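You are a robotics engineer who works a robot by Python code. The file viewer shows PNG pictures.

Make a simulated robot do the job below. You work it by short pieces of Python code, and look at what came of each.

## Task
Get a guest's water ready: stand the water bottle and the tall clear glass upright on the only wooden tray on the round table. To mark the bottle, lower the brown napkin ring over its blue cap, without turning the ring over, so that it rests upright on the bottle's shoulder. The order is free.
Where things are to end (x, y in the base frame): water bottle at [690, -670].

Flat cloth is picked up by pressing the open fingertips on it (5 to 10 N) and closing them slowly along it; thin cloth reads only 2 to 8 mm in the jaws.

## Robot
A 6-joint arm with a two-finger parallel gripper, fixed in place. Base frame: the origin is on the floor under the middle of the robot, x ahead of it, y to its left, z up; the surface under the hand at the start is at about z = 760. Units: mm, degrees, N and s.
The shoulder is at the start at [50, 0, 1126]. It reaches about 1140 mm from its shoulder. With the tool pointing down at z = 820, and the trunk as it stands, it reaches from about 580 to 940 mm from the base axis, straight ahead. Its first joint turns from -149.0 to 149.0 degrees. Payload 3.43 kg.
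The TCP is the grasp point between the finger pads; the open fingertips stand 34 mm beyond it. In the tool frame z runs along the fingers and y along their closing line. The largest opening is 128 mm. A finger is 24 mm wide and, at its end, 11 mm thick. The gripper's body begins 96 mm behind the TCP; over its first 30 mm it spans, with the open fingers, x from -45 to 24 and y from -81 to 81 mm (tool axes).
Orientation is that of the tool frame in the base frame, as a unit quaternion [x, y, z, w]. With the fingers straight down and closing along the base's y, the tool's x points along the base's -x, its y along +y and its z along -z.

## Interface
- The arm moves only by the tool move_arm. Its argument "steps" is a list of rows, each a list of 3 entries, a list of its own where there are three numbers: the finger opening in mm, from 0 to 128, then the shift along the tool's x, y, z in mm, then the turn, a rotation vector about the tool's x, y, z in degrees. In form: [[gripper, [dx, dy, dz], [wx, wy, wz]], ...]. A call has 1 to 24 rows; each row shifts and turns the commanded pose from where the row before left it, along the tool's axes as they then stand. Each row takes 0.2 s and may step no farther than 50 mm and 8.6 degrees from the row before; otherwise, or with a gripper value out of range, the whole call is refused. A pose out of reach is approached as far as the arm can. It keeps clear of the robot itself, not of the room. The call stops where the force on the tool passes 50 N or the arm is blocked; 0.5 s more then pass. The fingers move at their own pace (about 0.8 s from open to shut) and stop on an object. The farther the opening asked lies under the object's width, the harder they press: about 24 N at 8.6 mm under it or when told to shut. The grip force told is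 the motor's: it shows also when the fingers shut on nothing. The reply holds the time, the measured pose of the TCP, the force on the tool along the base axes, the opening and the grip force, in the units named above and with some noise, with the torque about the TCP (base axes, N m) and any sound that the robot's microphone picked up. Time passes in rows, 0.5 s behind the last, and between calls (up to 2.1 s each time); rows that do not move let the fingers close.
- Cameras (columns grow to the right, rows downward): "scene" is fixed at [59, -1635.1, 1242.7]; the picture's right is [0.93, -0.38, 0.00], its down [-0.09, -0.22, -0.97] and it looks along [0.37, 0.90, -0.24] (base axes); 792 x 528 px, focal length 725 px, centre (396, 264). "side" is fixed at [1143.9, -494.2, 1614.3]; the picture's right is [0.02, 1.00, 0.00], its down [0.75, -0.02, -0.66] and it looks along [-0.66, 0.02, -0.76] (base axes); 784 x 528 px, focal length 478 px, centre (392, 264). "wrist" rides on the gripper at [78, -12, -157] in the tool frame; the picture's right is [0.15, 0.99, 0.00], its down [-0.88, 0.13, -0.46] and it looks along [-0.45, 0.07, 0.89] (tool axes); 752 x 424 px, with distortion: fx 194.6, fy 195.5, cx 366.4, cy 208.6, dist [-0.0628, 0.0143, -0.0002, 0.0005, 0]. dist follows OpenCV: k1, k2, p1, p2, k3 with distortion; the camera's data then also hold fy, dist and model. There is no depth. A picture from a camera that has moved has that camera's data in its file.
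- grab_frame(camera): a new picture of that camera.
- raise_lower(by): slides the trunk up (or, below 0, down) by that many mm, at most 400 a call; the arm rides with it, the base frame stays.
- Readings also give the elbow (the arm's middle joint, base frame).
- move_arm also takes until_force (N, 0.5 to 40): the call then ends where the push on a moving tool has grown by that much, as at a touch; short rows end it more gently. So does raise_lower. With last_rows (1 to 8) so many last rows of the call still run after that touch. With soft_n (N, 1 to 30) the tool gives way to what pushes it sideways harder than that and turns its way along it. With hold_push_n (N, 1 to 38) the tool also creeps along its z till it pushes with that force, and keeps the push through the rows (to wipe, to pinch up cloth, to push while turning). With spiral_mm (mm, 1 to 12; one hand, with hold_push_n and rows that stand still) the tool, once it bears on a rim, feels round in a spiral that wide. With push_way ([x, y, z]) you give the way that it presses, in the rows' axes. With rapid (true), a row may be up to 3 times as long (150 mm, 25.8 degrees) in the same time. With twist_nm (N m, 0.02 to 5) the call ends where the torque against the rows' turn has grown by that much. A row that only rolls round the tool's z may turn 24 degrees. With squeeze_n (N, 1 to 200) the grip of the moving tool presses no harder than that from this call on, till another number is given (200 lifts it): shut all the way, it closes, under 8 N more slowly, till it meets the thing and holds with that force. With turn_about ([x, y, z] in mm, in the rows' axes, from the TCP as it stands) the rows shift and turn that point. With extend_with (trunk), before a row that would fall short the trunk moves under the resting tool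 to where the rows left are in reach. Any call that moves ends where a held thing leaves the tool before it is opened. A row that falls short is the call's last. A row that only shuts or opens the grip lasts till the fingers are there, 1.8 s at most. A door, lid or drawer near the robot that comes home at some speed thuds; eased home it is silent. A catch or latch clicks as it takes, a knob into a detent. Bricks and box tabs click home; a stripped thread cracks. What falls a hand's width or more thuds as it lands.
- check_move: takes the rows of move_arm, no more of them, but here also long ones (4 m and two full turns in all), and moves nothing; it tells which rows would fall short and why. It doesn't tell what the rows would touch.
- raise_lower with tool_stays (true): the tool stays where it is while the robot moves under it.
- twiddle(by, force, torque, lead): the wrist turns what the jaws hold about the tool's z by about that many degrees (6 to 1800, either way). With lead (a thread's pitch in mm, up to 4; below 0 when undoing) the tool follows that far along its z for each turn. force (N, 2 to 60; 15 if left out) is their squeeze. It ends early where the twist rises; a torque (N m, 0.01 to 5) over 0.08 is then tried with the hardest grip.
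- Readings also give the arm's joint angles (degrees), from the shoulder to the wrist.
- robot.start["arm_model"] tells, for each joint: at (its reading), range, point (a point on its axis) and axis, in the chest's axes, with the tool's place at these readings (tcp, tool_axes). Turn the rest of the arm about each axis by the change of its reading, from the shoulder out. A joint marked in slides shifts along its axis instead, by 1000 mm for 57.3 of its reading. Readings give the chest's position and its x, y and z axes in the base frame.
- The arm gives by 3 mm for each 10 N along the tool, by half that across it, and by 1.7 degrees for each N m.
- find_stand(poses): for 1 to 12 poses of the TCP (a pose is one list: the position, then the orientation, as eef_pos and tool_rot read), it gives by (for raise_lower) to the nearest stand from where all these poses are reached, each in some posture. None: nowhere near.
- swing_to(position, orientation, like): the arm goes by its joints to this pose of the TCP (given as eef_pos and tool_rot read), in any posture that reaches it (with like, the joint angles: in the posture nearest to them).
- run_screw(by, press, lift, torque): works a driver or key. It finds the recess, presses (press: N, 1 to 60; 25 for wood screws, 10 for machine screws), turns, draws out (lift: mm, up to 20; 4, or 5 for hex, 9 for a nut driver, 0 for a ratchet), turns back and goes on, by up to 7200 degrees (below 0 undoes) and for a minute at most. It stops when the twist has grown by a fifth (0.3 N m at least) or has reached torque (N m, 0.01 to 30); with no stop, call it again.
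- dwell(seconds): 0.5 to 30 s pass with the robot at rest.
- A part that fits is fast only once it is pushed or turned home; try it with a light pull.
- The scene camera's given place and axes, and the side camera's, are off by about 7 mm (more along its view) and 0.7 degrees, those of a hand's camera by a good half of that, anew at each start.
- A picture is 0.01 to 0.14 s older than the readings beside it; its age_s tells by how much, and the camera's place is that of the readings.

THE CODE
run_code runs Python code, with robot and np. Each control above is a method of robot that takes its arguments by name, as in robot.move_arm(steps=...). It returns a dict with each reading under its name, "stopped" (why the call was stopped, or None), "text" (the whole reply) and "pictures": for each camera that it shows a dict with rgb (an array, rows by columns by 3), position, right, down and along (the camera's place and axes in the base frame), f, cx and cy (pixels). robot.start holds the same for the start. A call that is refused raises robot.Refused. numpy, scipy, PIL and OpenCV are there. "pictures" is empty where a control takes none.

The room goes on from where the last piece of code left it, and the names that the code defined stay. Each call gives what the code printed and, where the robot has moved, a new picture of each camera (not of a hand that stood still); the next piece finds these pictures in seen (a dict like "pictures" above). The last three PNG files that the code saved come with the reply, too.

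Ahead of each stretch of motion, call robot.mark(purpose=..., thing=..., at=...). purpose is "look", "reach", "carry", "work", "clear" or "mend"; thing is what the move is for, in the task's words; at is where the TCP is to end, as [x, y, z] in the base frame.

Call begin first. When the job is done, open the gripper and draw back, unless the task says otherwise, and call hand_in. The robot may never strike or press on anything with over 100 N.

Request:
begin()

```text
The code runs in /workdir/runs/start0.
t: 0.0
eef_pos: [679.8, -461.5, 1172.8]
tool_rot: [0.0, 1.0, 0.0, 0.0]
force: [-0.1, 0.2, 0.7]
ft_torque: [0.0, -0.01, 0.0]
width: 128.1
grip_force: 0.0
joint angles: [36.2, 110.6, 0.0, 18.0, 0.0, -110.6, -36.2]
elbow: [605.5, -405.7, 1380.7]
trunk travel left (down, up): [-601.0, 109.0]
chest position: [-0.6, 1.1, 1125.1]
chest axes: [[1.0, 0.0, 0.0001], [0.0, 1.0, 0.0], [-0.0001, 0.0, 1.0]]
at 0 s; pictures: scene, wrist, side
```

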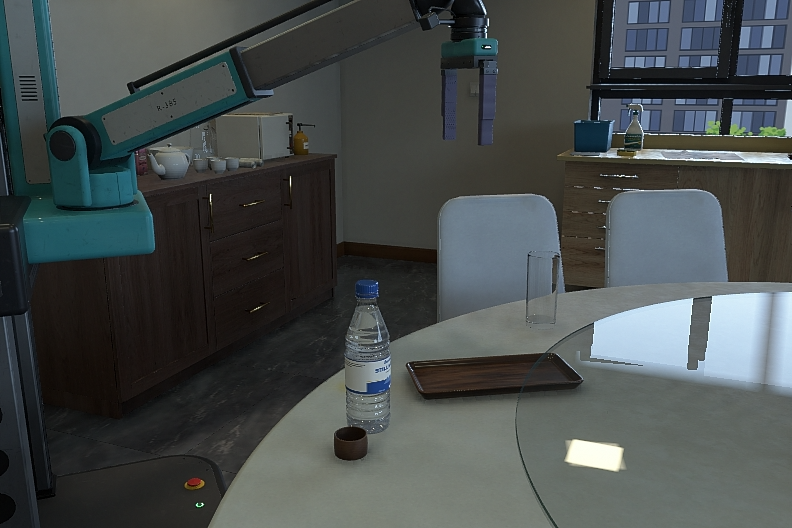

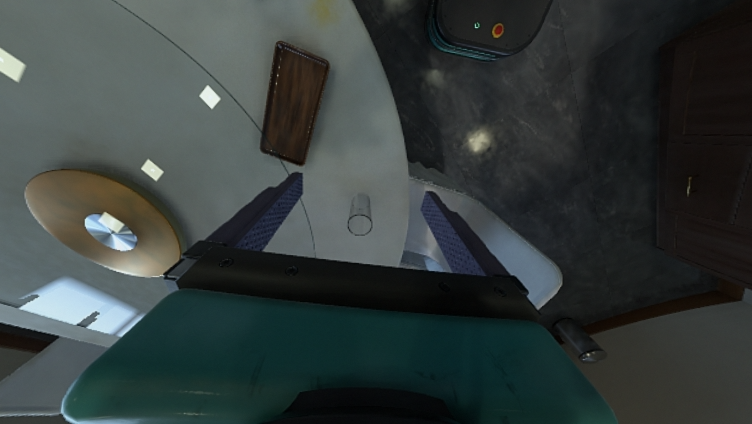

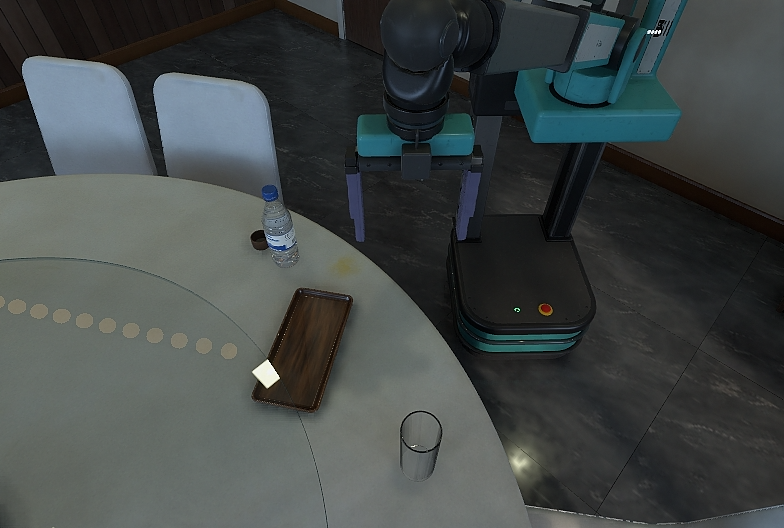

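```python
import numpy as np, cv2, json
from PIL import Image
s=robot.start
for k,v in s.items():
    if k!='pictures': print(k, v)
for k,p in s['pictures'].items():
    print(k,{a:(b if a!='rgb' else b.shape) for a,b in p.items()})
    Image.fromarray(p['rgb']).save(f's0_{k}.png')
def crop(p,x0,y0,x1,y1,sc,name,gam=1.0):
    im=p['rgb'][y0:y1,x0:x1]
    im=(255*(im/255.)**gam).astype(np.uint8)
    im=cv2.resize(im,None,fx=sc,fy=sc,interpolation=cv2.INTER_CUBIC)
    Image.fromarray(im).save(name)
P=s['pictures']
crop(P['scene'],310,260,430,480,5,'a.png',0.7)
crop(P['side'],230,170,380,430,4,'b.png',0.7)
crop(P['scene'],390,230,620,420,4,'c.png',0.7)
```

```text
stopped None
text t: 0.0
eef_pos: [679.8, -461.5, 1172.8]
tool_rot: [0.0, 1.0, 0.0, 0.0]
force: [-0.1, 0.2, 0.7]
ft_torque: [0.0, -0.01, 0.0]
width: 128.1
grip_force: 0.0
joint angles: [36.2, 110.6, 0.0, 18.0, 0.0, -110.6, -36.2]
elbow: [605.5, -405.7, 1380.7]
trunk travel left (down, up): [-601.0, 109.0]
chest position: [-0.6, 1.1, 1125.1]
chest axes: [[1.0, 0.0, 0.0001], [0.0, 1.0, 0.0], [-0.0001, 0.0, 1.0]]
t 0.0
eef_pos [679.8, -461.5, 1172.8]
tool_rot [0.0, 1.0, 0.0, 0.0]
force [-0.1, 0.2, 0.7]
ft_torque [0.0, -0.01, 0.0]
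width 128.1
grip_force 0.0
joint angles [36.2, 110.6, 0.0, 18.0, 0.0, -110.6, -36.2]
elbow [605.5, -405.7, 1380.7]
trunk travel left (down, up) [-601.0, 109.0]
chest position [-0.6, 1.1, 1125.1]
chest axes [[1.0, 0.0, 0.0001], [0.0, 1.0, 0.0], [-0.0001, 0.0, 1.0]]
arm_model {'at': [36.19, 110.57, 0.0, 18.0, 0.0, -110.57, -36.19], 'range': [[-147.0, 147.0], [38.0, 138.0], [0.0, 0.0], [0.0, 22.0], [-164.0, 164.0], [-115.0, 115.0], [-172.0, 172.0]], 'point': [[50.1, 0.0, -129.8], [50.1, 0.0, 0.2], [352.3, -221.1, 140.7], [604.8, -405.8, 258.0], [604.8, -405.8, 258.0], [680.4, -461.1, 293.2], [680.4, -461.1, 228.2]], 'axis': [[-0.0001, 0.0, -1.0], [-0.5905, -0.807, 0.0001], [0.0, 0.0, 0.0], [0.7556, -0.5528, 0.3513], [0.7556, -0.5528, 0.3513], [-0.5905, -0.807, 0.0001], [-0.0001, 0.0, -1.0]], 'slides': [False, False, False, True, False, False, False], 'tcp': [680.3, -461.1, 47.2], 'tool_axes': [[-1.0, 0.0, 0.0001], [0.0, 1.0, 0.0], [-0.0001, 0.0, -1.0]]}
scene {'position': array([   59. , -1635.1,  1242.7]), 'right': array([ 0.9257, -0.3783,  0.    ]), 'down': array([-0.0919, -0.2248, -0.9701]), 'along': array([ 0.367 ,  0.898 , -0.2429]), 'f': 725.3, 'cx': 396.0, 'cy': 264.0, 'age_s': 0.064, 'rgb': (528, 792, 3)}
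wrist {'position': array([ 602.5, -473.1, 1328.7]), 'right': array([-1.458e-01,  9.893e-01, -2.000e-04]), 'down': array([0.8806, 0.1299, 0.4555]), 'along': array([ 0.4507,  0.0662, -0.8902]), 'f': 194.6, 'cx': 366.4, 'cy': 208.6, 'fy': 195.5, 'dist': array([-0.0628,  0.0143, -0.0002,  0.0005,  0.    ]), 'model': 'radial', 'age_s': 0.035, 'rgb': (424, 752, 3)}
side {'position': array([1143.9, -494.2, 1614.3]), 'right': array([0.0235, 0.9997, 0.    ]), 'down': array([ 0.7548, -0.0178, -0.6558]), 'along': array([-0.6556,  0.0154, -0.755 ]), 'f': 477.7, 'cx': 392.0, 'cy': 264.0, 'age_s': 0.054, 'rgb': (528, 784, 3)}
at 0 s; pictures: a.png, b.png, c.png
```

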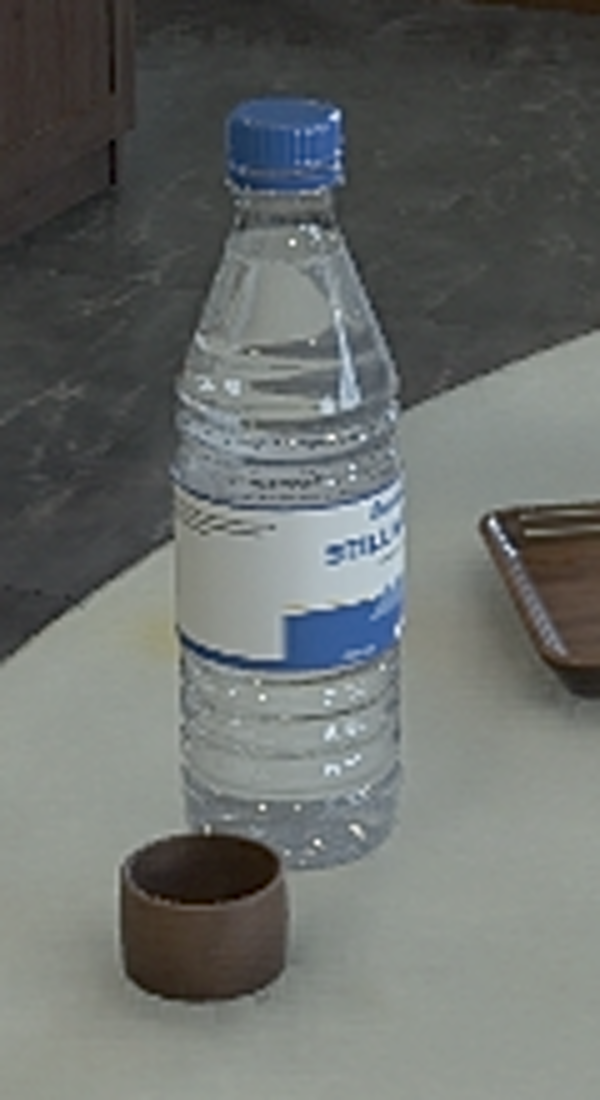

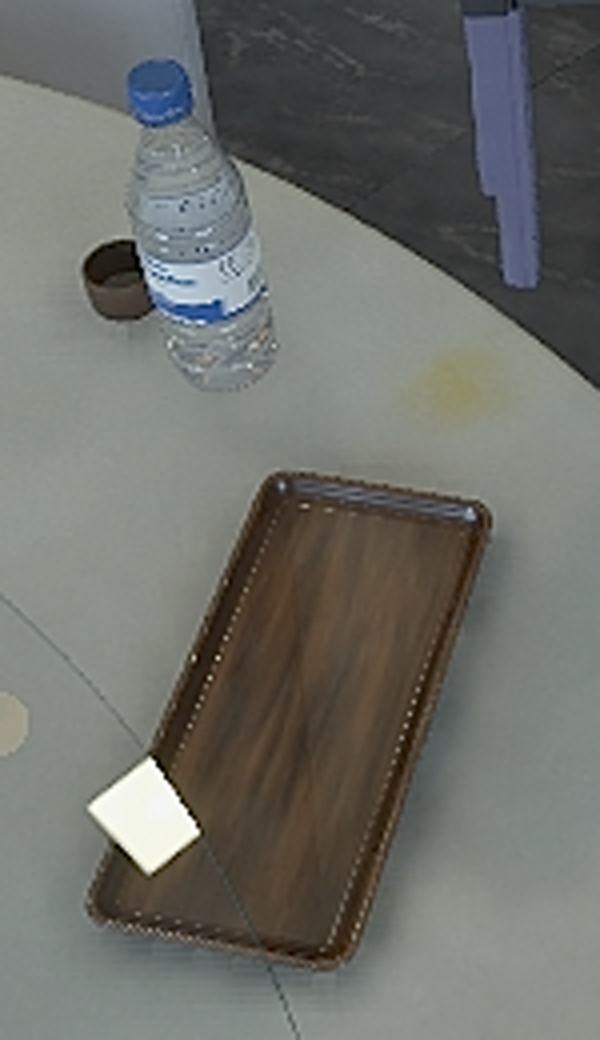

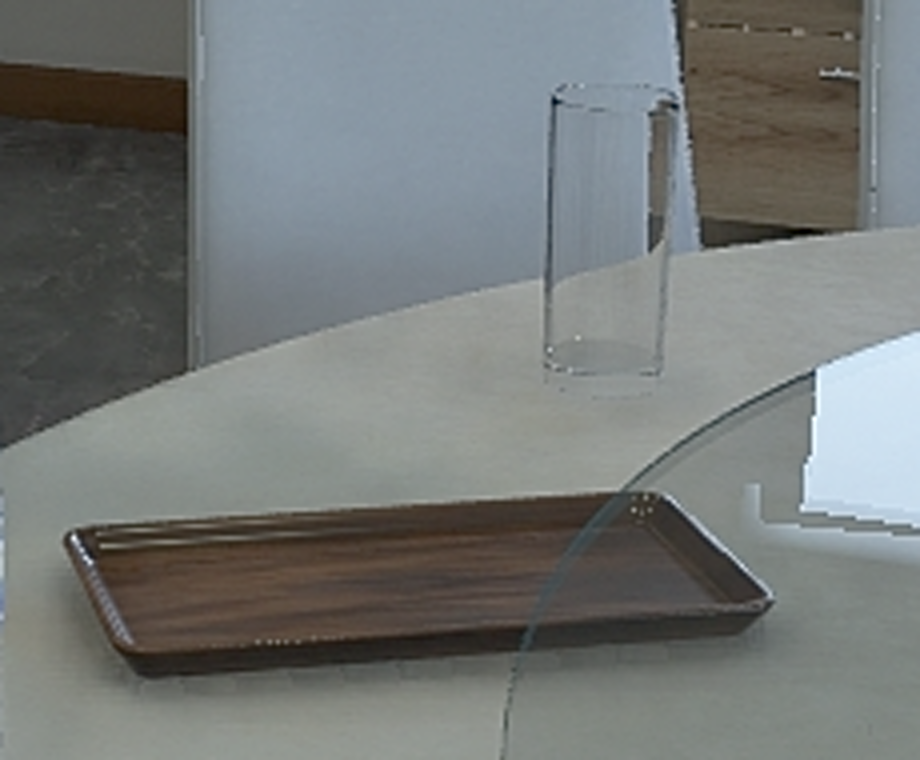

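```python
from scipy.spatial.transform import Rotation as Rot
from scipy.optimize import least_squares
def ray(p,u,v):
    if 'dist' in p:
        K=np.array([[p['f'],0,p['cx']],[0,p['fy'],p['cy']],[0,0,1.]])
        xy=cv2.undistortPointsIter(np.array([[[u,v]]],float),K,np.array(p['dist']),None,None,(cv2.TERM_CRITERIA_COUNT|cv2.TERM_CRITERIA_EPS,100,1e-9))[0,0]
    else: xy=[(u-p['cx'])/p['f'],(v-p['cy'])/p['f']]
    d=np.array(p['along'])+xy[0]*np.array(p['right'])+xy[1]*np.array(p['down'])
    return np.array(p['position'],float),d/np.linalg.norm(d)
def proj(p,X):
    X=np.atleast_2d(X)-np.array(p['position'])
    c=np.stack([X@p['right'],X@p['down'],X@p['along']],1)
    x=c[:,0]/c[:,2];y=c[:,1]/c[:,2]
    if 'dist' in p:
        k1,k2,p1,p2,k3=p['dist'];r2=x*x+y*y;f=1+k1*r2+k2*r2**2+k3*r2**3
        x,y=x*f+2*p1*x*y+p2*(r2+2*x*x),y*f+p1*(r2+2*y*y)+2*p2*x*y
        return np.stack([p['f']*x+p['cx'],p['fy']*y+p['cy']],1)
    return np.stack([p['f']*x+p['cx'],p['f']*y+p['cy']],1)
def atz(p,u,v,z):
    o,d=ray(p,u,v);return o+d*(z-o[2])/d[2]
def tri(obs):
    A=np.zeros((3,3));b=np.zeros(3);R=[]
    for p,u,v in obs:
        o,d=ray(p,u,v);M=np.eye(3)-np.outer(d,d);A+=M;b+=M@o;R.append((o,M))
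    X=np.linalg.solve(A,b)
    return X.round(1),[round(np.linalg.norm(M@(X-o)),1) for o,M in R]
sc,si,wr=P['scene'],P['side'],P['wrist']
print('cap',tri([(sc,367,282.5),(si,269.5,189.5)]))
print('ring',tri([(sc,350.5,433.5),(si,259,236)]))
print('glass top',tri([(sc,543.5,254),(si,421,431),(wr,360,224)]))
for n,a,b,c in [('tr1',(407,363),(352,297),(329,62)),('tr2',(421,393),(298,289),(277,41)),('tr3',(583,380),(252,397),(261,150)),('tr4',(555,353),(317,411),(304,165))]:
    print(n,tri([(sc,*a),(si,*b),(wr,*c)]))
crop(P['wrist'],230,20,420,260,5,'a.png',0.7)
crop(P['side'],380,390,470,500,8,'b.png',0.7)
crop(P['side'],330,90,500,260,6,'c.png',0.7)
```

```text
cap (array([ 385.2, -727.3,  976.5]), [np.float64(2.0), np.float64(2.0)])
ring (array([ 334.7, -795.8,  790.9]), [np.float64(2.1), np.float64(2.1)])
glass top (array([ 862.2, -447.4,  909.9]), [np.float64(2.1), np.float64(3.9), np.float64(4.6)])
tr1 (array([ 513.1, -571.2,  780.2]), [np.float64(1.1), np.float64(4.6), np.float64(4.1)])
tr2 (array([ 486.8, -691.7,  779.6]), [np.float64(0.9), np.float64(4.6), np.float64(4.8)])
tr3 (array([ 742.2, -748.4,  781.6]), [np.float64(1.8), np.float64(3.1), np.float64(2.3)])
tr4 (array([ 770.8, -627. ,  779.4]), [np.float64(2.8), np.float64(4.4), np.float64(3.9)])
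at 0 s; pictures: a.png, b.png, c.png
```

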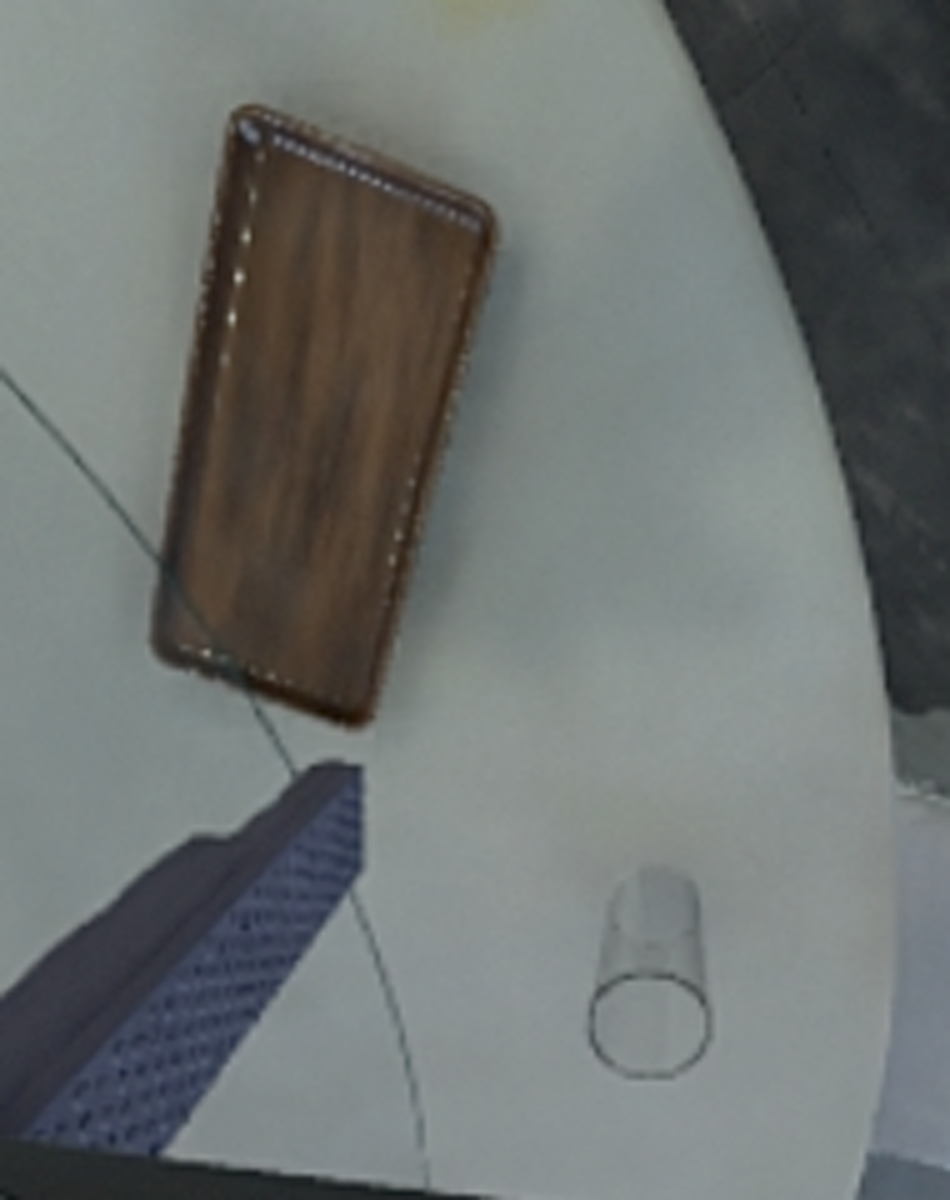

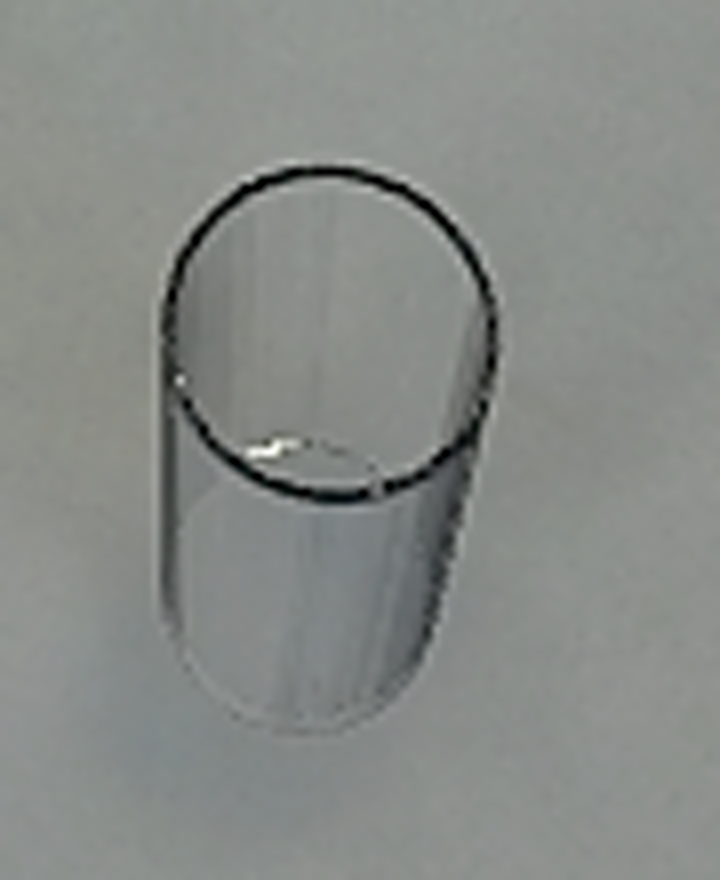

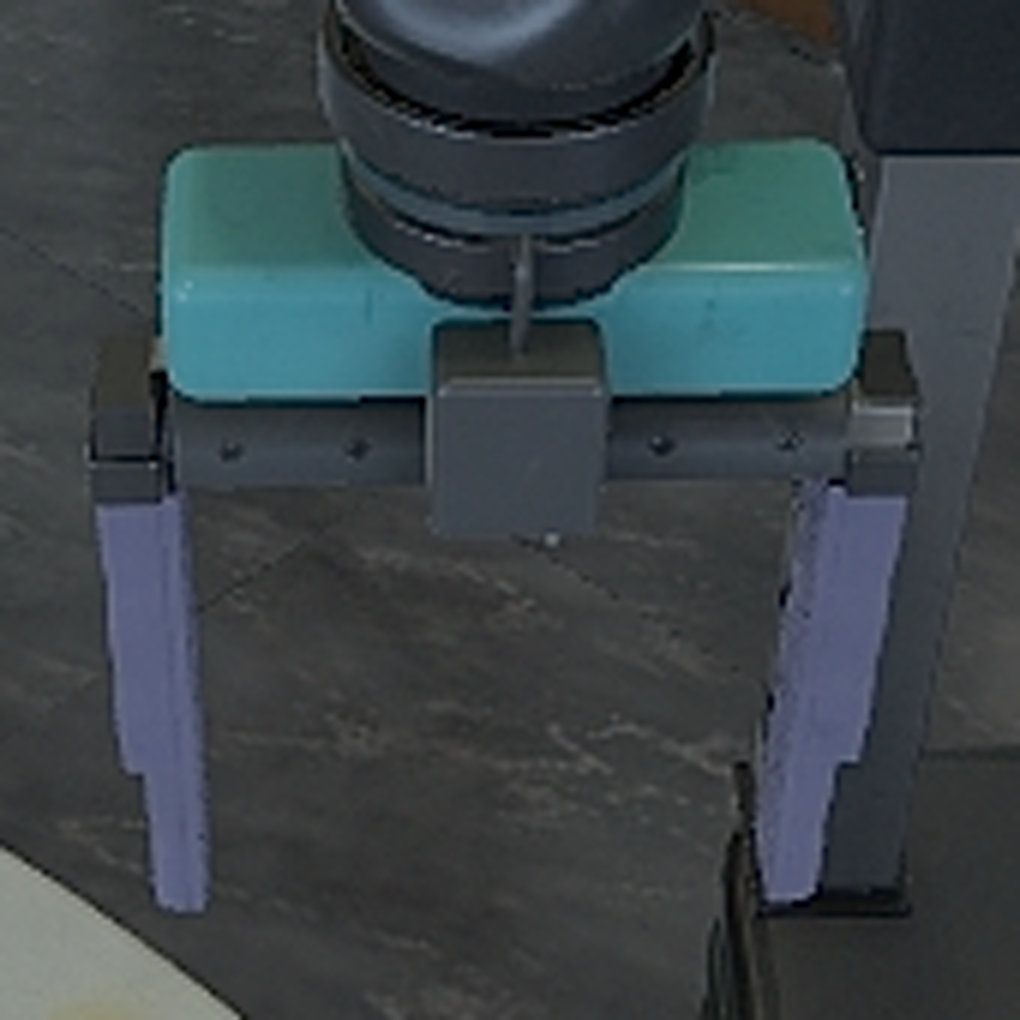

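```python
pts={'scene':[(543,527),(524,469),(516,420),(521,385),(545,354),(593,323)],
'side':[(327,527),(314,457),(297,413),(267,358),(230,318),(160,279),(80,261)],
'wrist':[(315,256),(301,198),(288,173),(263,133),(230,93),(170,40),(113,0)]}
def res(x):
    r=[]
    for k in pts:
        for u,v in pts[k]:
            X=atz(P[k],u,v,x[2]); r.append(np.hypot(X[0]-x[0],X[1]-x[1])-x[3])
    return r
o=least_squares(res,[1000,-1200,800,600]);print(o.x,np.round(o.fun,1))
for q in [(690,-670),(742,-748),(770,-627),(560,-645)]: print(q,np.hypot(q[0]-o.x[0],q[1]-o.x[1])-o.x[3])
# average several frames to cut the grain
def avg(cam,n=6):
    fr=[robot.grab_frame(camera=cam)['pictures'][cam] for _ in range(n)]
    p=dict(fr[-1]);p['rgb']=np.mean([f['rgb'].astype(float) for f in fr],0).round().astype(np.uint8)
    for k in ['position','right','down','along']: p[k]=np.mean([f[k] for f in fr],0)
    return p
A0={c:avg(c) for c in ['scene','side','wrist']}
for c in A0: print(c,A0[c]['position'],A0[c]['along'])
crop(A0['scene'],420,0,520,160,6,'a.png',0.6)
crop(A0['wrist'],160,150,560,320,3,'b.png',0.6)
crop(A0['scene'],0,0,792,528,2,'c.png',0.6)
```

```text
[ 1109.40255903 -1263.70217172   822.55854727   688.73333053] [ 9.9 -0.2 -1.5  1.5 -1.1  2.1  2.2  3.6  1.5  3.2  2.8 -2.7 -3.8 -4.
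 -1.  -3.3 -1.9 -1.1 -2.8 -3.3]
(690, -670) 38.16471956472651
(742, -748) -55.540334435307955
(770, -627) 32.781570601014664
(560, -645) 138.6937352386842
scene [   59.  -1635.1  1242.7] [ 0.367   0.898  -0.2429]
side [1143.9 -494.2 1614.3] [-0.6556  0.0154 -0.755 ]
wrist [ 602.5 -473.1 1328.7] [ 0.4507  0.0662 -0.8902]
at 0 s; pictures: a.png, b.png, c.png
```

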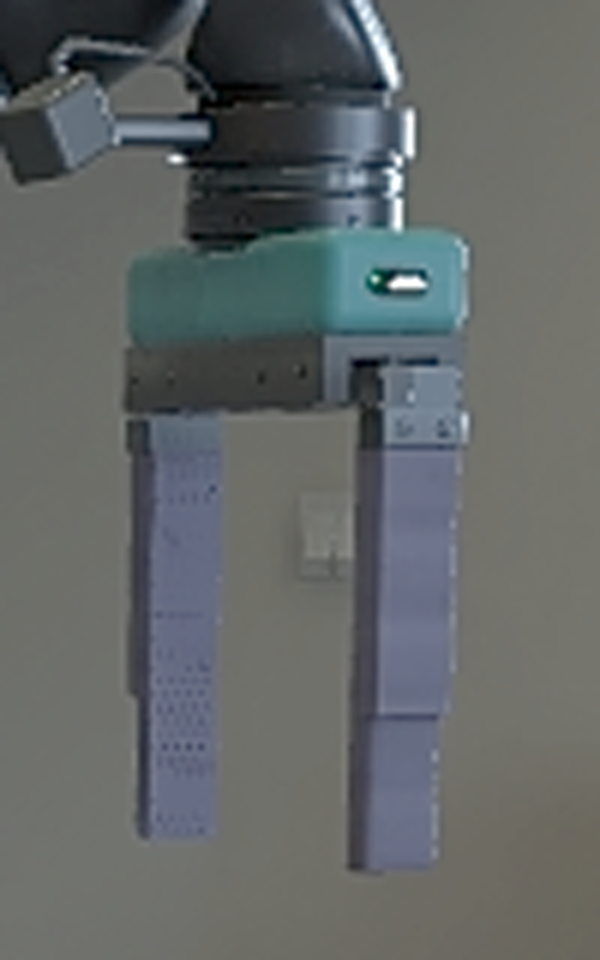

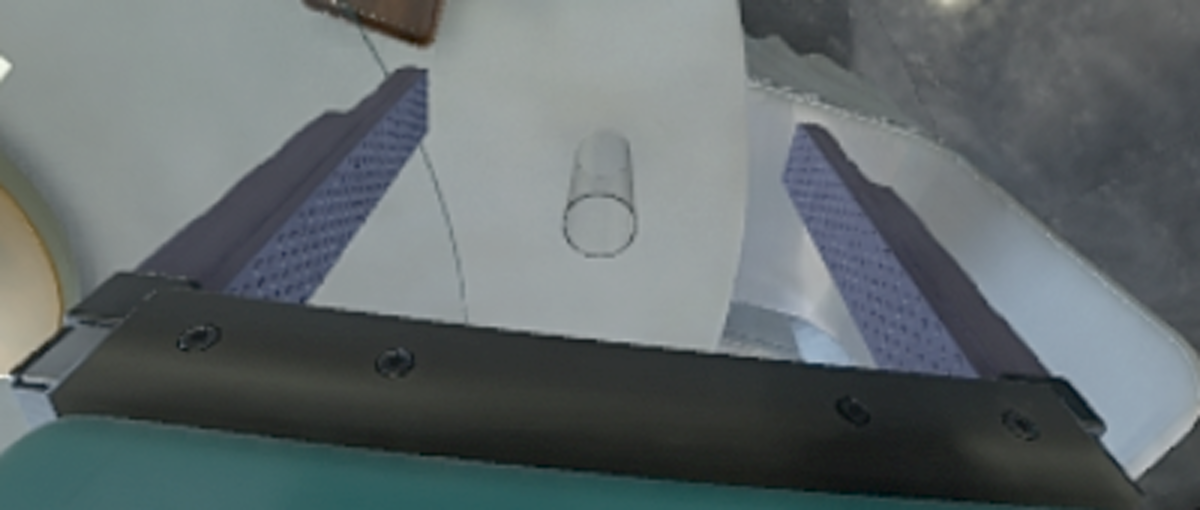

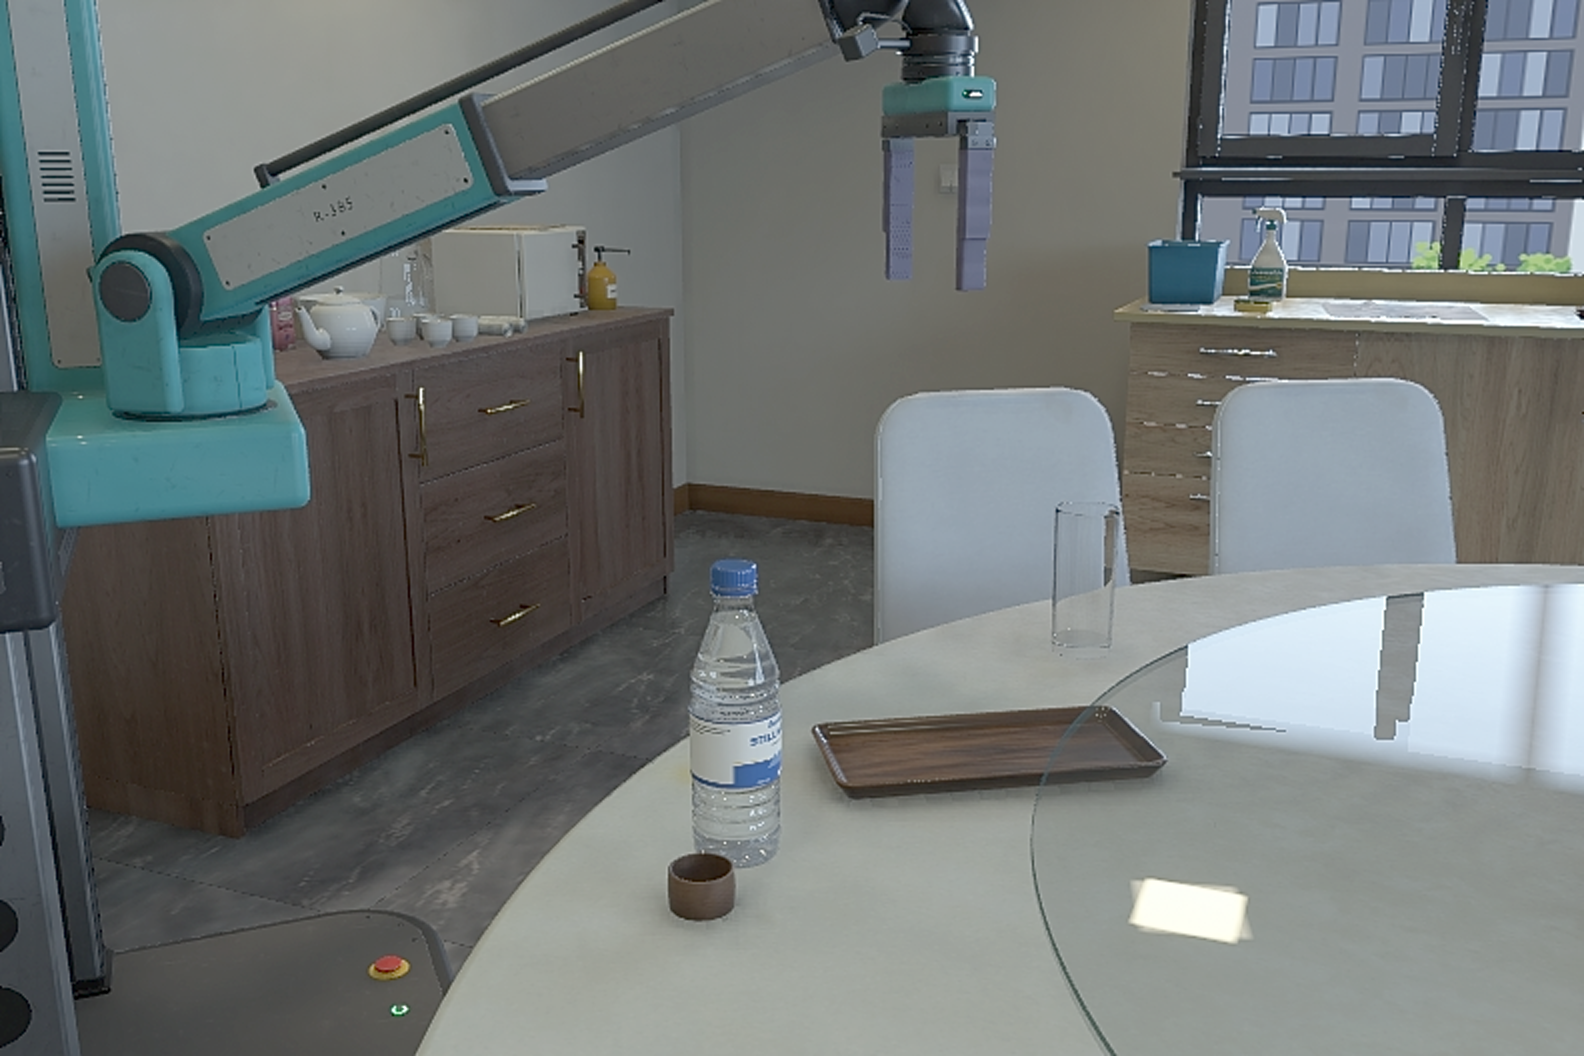

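```python
def overlay(p,x0,y0,x1,y1,sc,name,lines=(),points=(),gam=0.65):
    im=p['rgb'][y0:y1,x0:x1]
    im=(255*(im/255.)**gam).astype(np.uint8)
    im=cv2.resize(im,None,fx=sc,fy=sc,interpolation=cv2.INTER_CUBIC).copy()
    for L in lines:
        q=(proj(p,L)-[x0,y0])*sc-0.5
        cv2.polylines(im,[np.round(q*16).astype(np.int32)],False,(255,40,40),1,cv2.LINE_AA,4)
    for uv in points:
        q=(np.array(uv)-[x0,y0])*sc-0.5
        cv2.circle(im,tuple(np.round(q).astype(int)),2,(0,255,0),-1)
    Image.fromarray(im).save(name)
def fingers(pos,q,w):
    R=Rot.from_quat(q).as_matrix();out=[]
    for s_ in (1,-1):
        L=np.array([[12,w/2,34],[-12,w/2,34],[-12,w/2+11,34],[12,w/2+11,34],[12,w/2,34]])*[1,s_,1]
        out.append(pos+L@R.T)
        for c in L[:4]: out.append(pos+np.array([c,c-[0,0,34]])@R.T)
    return out
rd=[robot.grab_frame(camera='side') for _ in range(4)]
print([r.get('eef_pos') for r in rd], rd[-1]['text'])
F=fingers(np.array(s['eef_pos']),s['tool_rot'],128)
overlay(A0['scene'],430,100,510,155,12,'a.png',F)
overlay(A0['side'],340,195,490,255,8,'b.png',F)
overlay(A0['wrist'],260,160,470,230,7,'c.png',F)
```

```text
[None, None, None, None] taken
at 0 s; pictures: a.png, b.png, c.png
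```

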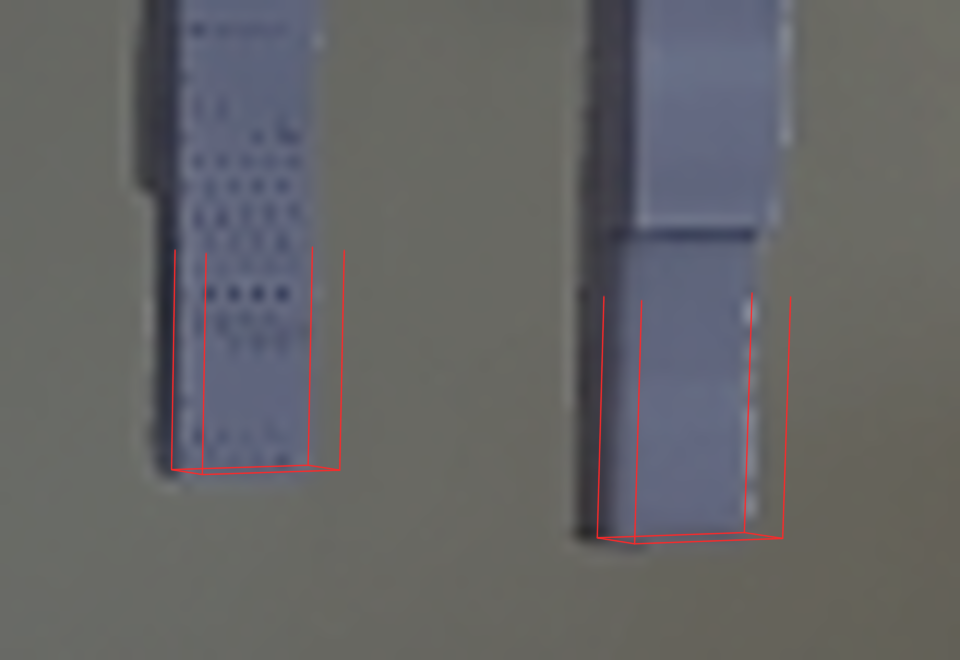

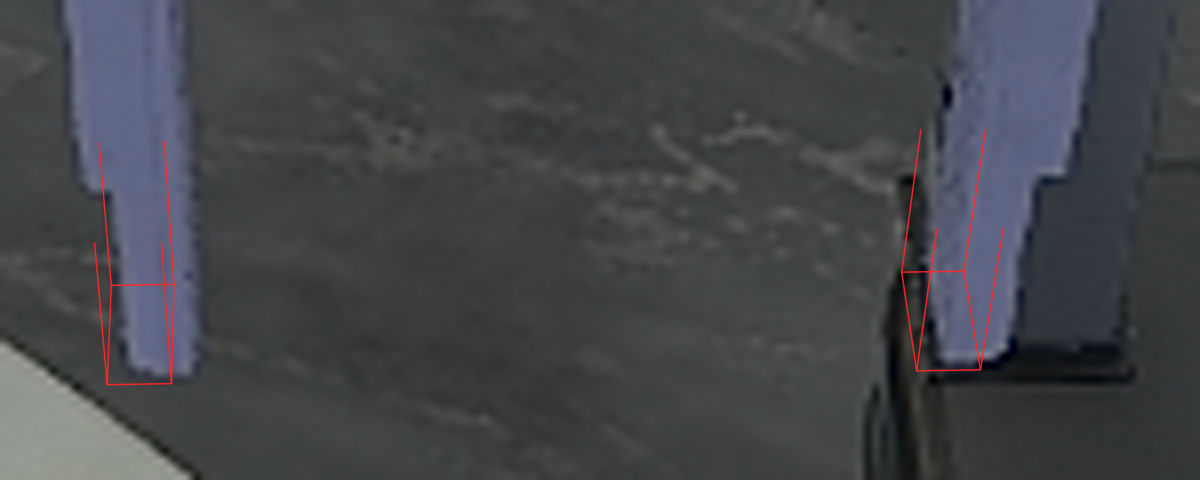

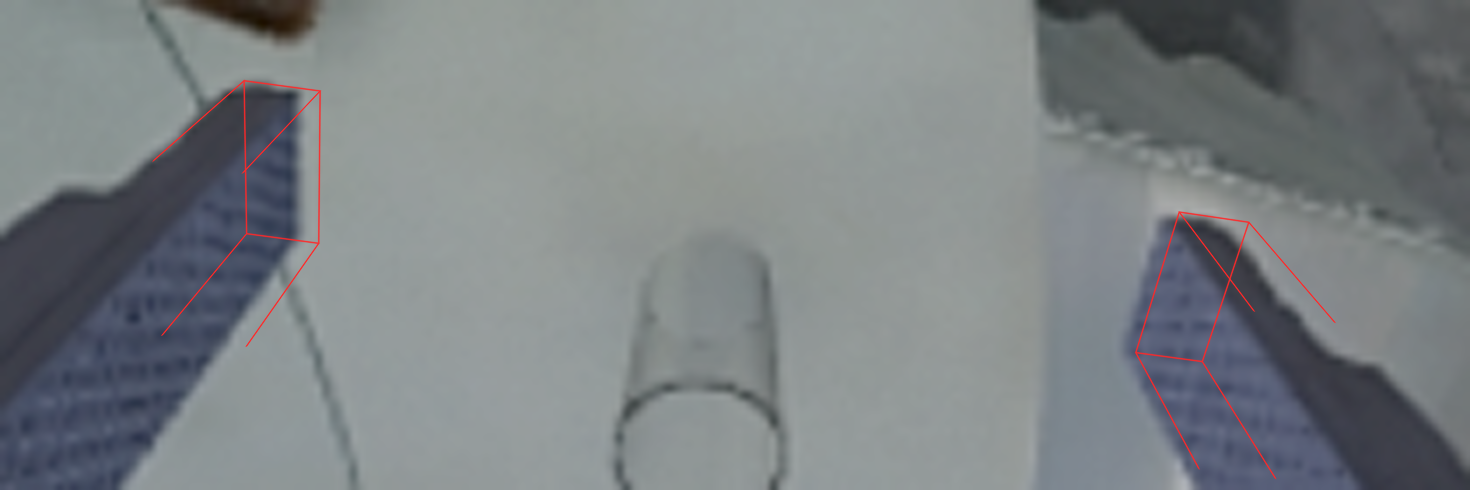

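```python
from scipy.ndimage import map_coordinates, gaussian_filter1d
def circ(c,r,z,a0=0,a1=360,n=73):
    a=np.radians(np.linspace(a0,a1,n));return np.stack([c[0]+r*np.cos(a),c[1]+r*np.sin(a),np.full(n,z)],1)
def snap(p,L,mode,rng=5,minc=3,uv=None):
    q=proj(p,L) if uv is None else uv
    t=np.gradient(q,axis=0);t/=np.linalg.norm(t,axis=1)[:,None]+1e-9;n=np.stack([t[:,1],-t[:,0]],1)
    im=p['rgb'].astype(float);H,W=im.shape[:2];out=[]
    ss=np.arange(-rng-2,rng+2.01,0.1)
    dep=(L-p['position'])@p['along'] if uv is None else np.ones(len(q))*1000
    for qi,ni,d in zip(q,n,dep):
        if d<50 or not(4<qi[0]<W-4 and 4<qi[1]<H-4):continue
        xy=qi+ss[:,None]*ni
        pr=np.stack([map_coordinates(im[:,:,c],[xy[:,1]-.5,xy[:,0]-.5],order=1,mode='nearest') for c in range(3)],1)
        if mode=='dark':
            g=gaussian_filter1d(pr.mean(1),3);sc_=np.minimum(np.roll(g,20),np.roll(g,-20))-g
        else: sc_=np.linalg.norm(gaussian_filter1d(pr,5,axis=0,order=1),axis=1)*10
        sc_[:20]=0;sc_[-20:]=0
        i=sc_.argmax()
        if sc_[i]>minc and 20<i<len(ss)-21: out.append(xy[i])
    return np.array(out)
TT=circ((1109.4,-1263.7),688.7,822.5,0,360,721)
tt={c:snap(A0[c],TT,'dark',5,6) for c in A0}
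tt['scene']=tt['scene'][tt['scene'][:,0]<590]
tt['wrist']=tt['wrist'][(tt['wrist'][:,1]<255)&(tt['wrist'][:,0]>100)&((tt['wrist'][:,1]<128)|(tt['wrist'][:,1]>203))]
# table edge first guess
tp={'scene':[(210,527),(260,440),(330,378),(430,325),(580,290)],'side':[(100,175),(220,187),(330,234),(420,309),(490,415),(527,520)],'wrist':[(352,0),(388,80),(407,160),(404,250)]}
def res(x):
    return [np.hypot(*(atz(P[k],u,v,x[2])[:2]-x[:2]))-x[3] for k in tp for u,v in tp[k]]
o=least_squares(res,[1100,-1260,760,1000]);print(o.x,np.round(o.fun,1))
TB=circ(o.x[:2],o.x[3],o.x[2],0,360,721)
tb={c:snap(A0[c],TB,'edge',5,12) for c in A0}
for c,n in zip(A0,'abc'):
    H,W=A0[c]['rgb'].shape[:2]
    overlay(A0[c],0,0,W,H,2,n+'.png',[],list(tt[c])+list(tb[c]))
```

```text
[ 1089.33389679 -1300.1935893    762.6771344   1036.43216039] [-2.3  1.3 -4.3 -1.4  1.2 -0.1  3.1 -1.7  4.3  6.9  0.2  0.3 -0.3 -3.2
 -4. ]
at 0 s; pictures: a.png, b.png, c.png
```

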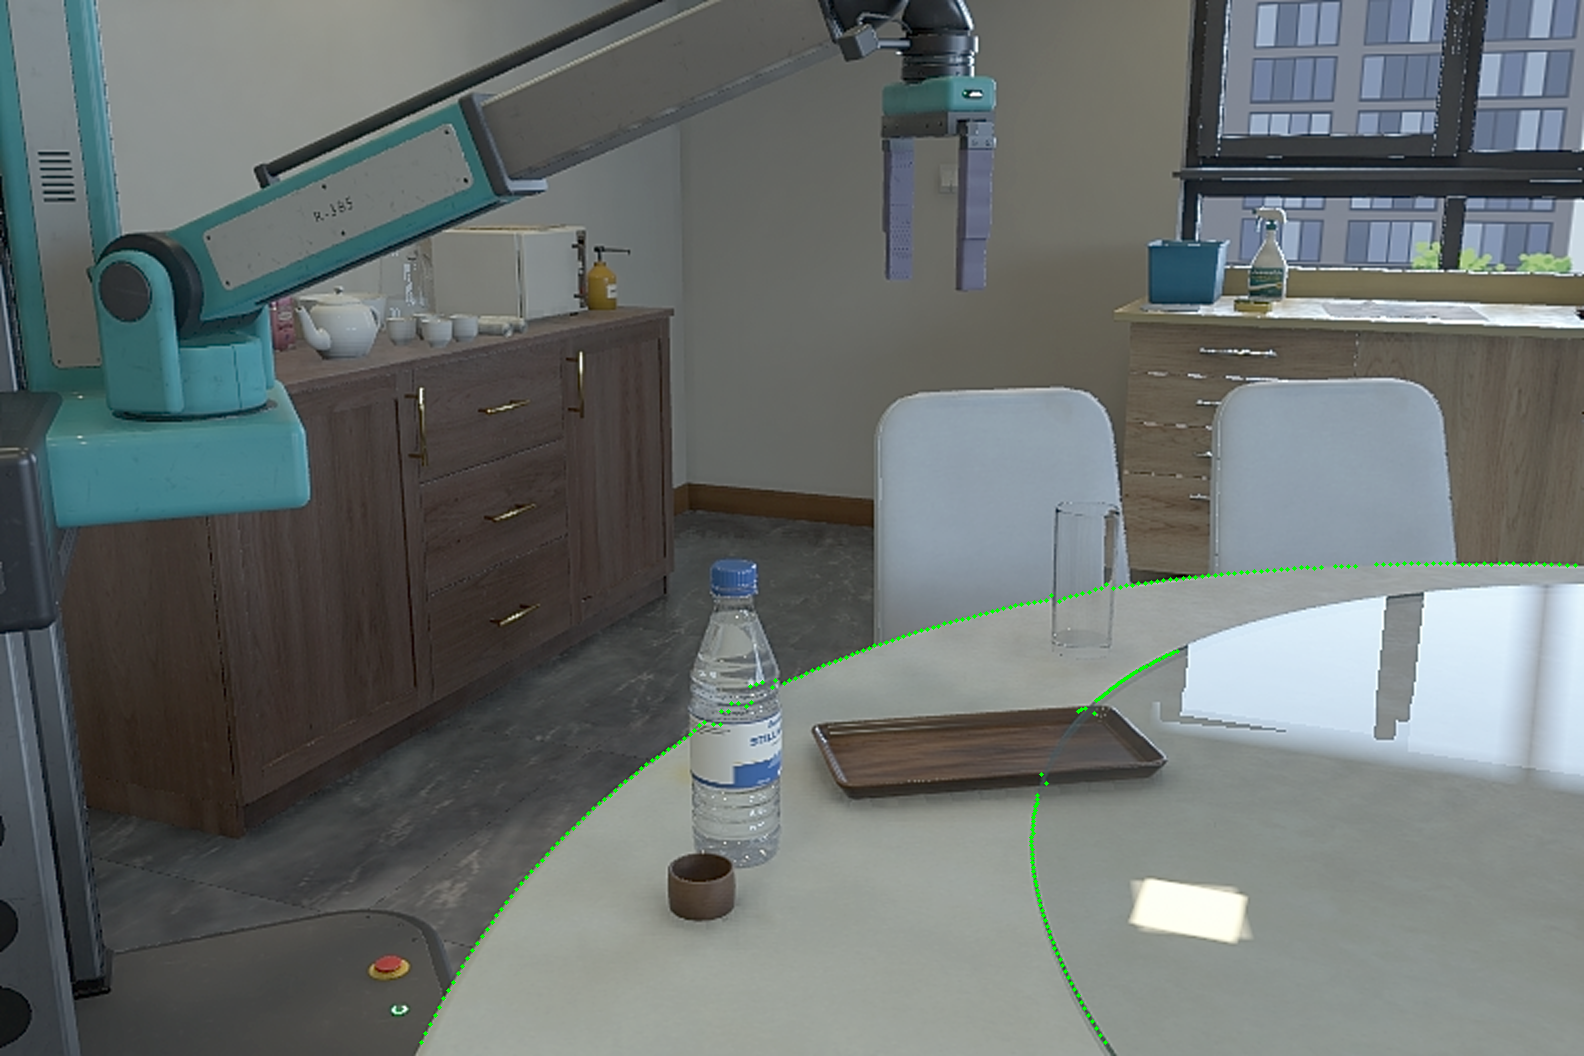

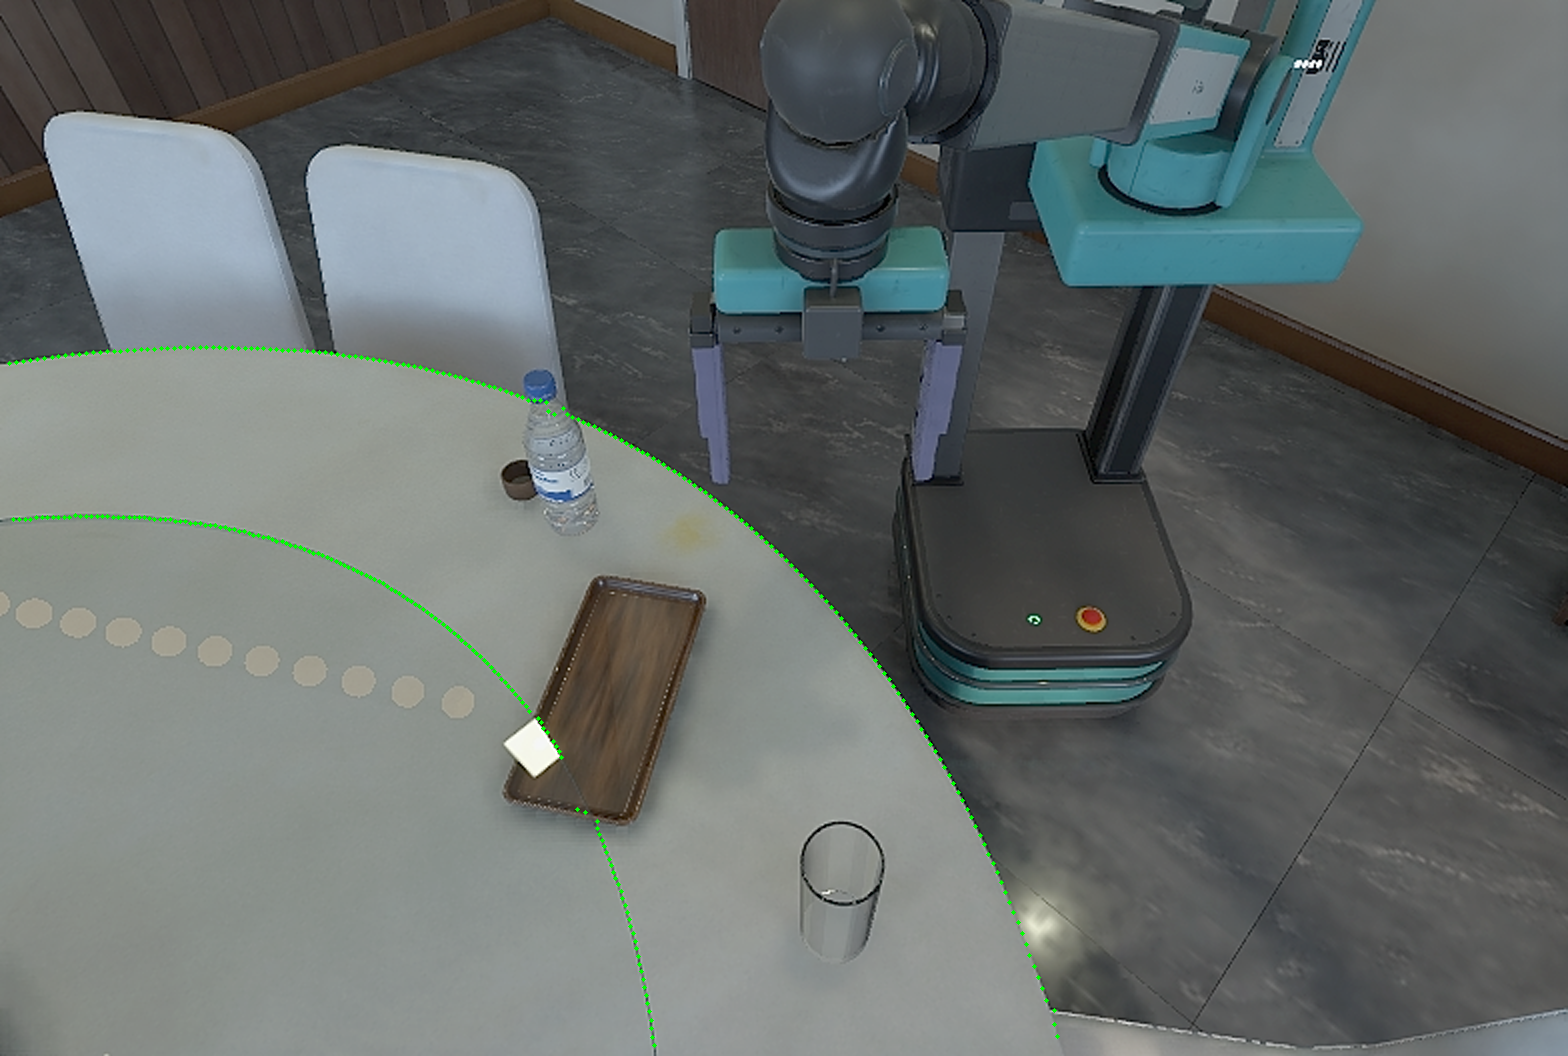

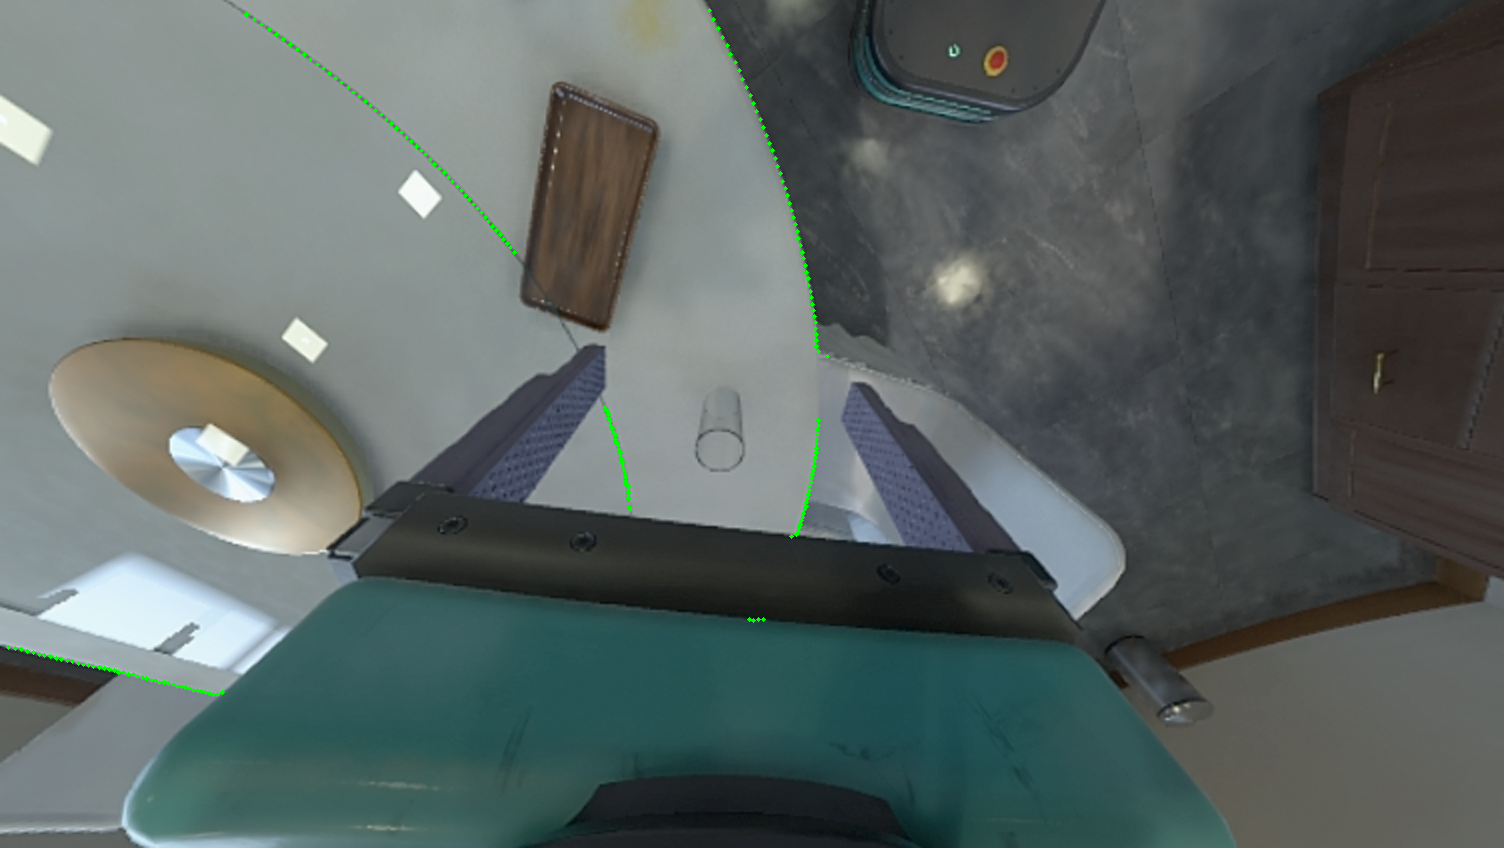

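```python
def cen(p,u,v,r,fn):
    u,v=int(u),int(v)
    im=p['rgb'][v-r:v+r+1,u-r:u+r+1].astype(float);w=fn(im).astype(float)
    yy,xx=np.mgrid[v-r:v+r+1,u-r:u+r+1]+.5
    return ((xx*w).sum()/w.sum()).round(2),((yy*w).sum()/w.sum()).round(2)
red=lambda im:(im[...,0]>2.2*im[...,1])&(im[...,0]>60)
grn=lambda im:np.clip(im[...,1]-70,0,None)
led={};est={}
for c,a,b in [('scene',(200,505),(194,482)),('side',(517,310),(545,309)),('wrist',(477,25),(498,30))]:
    led[c]=cen(A0[c],*a,7,grn);est[c]=cen(A0[c],*b,10,red)
print(led,est)
def tile(items,name,gam=0.6):
    ims=[]
    for p,x0,y0,w,h,sc_,*L in items:
        overlay(p,x0,y0,x0+w,y0+h,sc_,'/tmp/t.png',L[0] if L else (),L[1] if len(L)>1 else (),gam);ims.append(np.array(Image.open('/tmp/t.png')))
    H=max(i.shape[0] for i in ims)
    Image.fromarray(np.concatenate([np.pad(i,((0,H-i.shape[0]),(0,0),(0,0))) for i in ims],1)).save(name)
tile([(A0['scene'],345,272,45,45,14),(A0['side'],248,175,45,45,14)],'a.png')
tile([(A0['scene'],328,420,45,45,14),(A0['side'],240,218,45,45,14)],'b.png')
tile([(A0['scene'],515,240,55,95,10),(A0['wrist'],335,185,55,55,10)],'c.png')
```

```text
{'scene': (np.float64(199.76), np.float64(505.11)), 'side': (np.float64(517.25), np.float64(309.69)), 'wrist': (np.float64(476.89), np.float64(25.99))} {'scene': (np.float64(194.31), np.float64(481.84)), 'side': (np.float64(545.97), np.float64(308.62)), 'wrist': (np.float64(498.77), np.float64(30.1))}
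at 0 s; pictures: b.png, t.png, c.png
```

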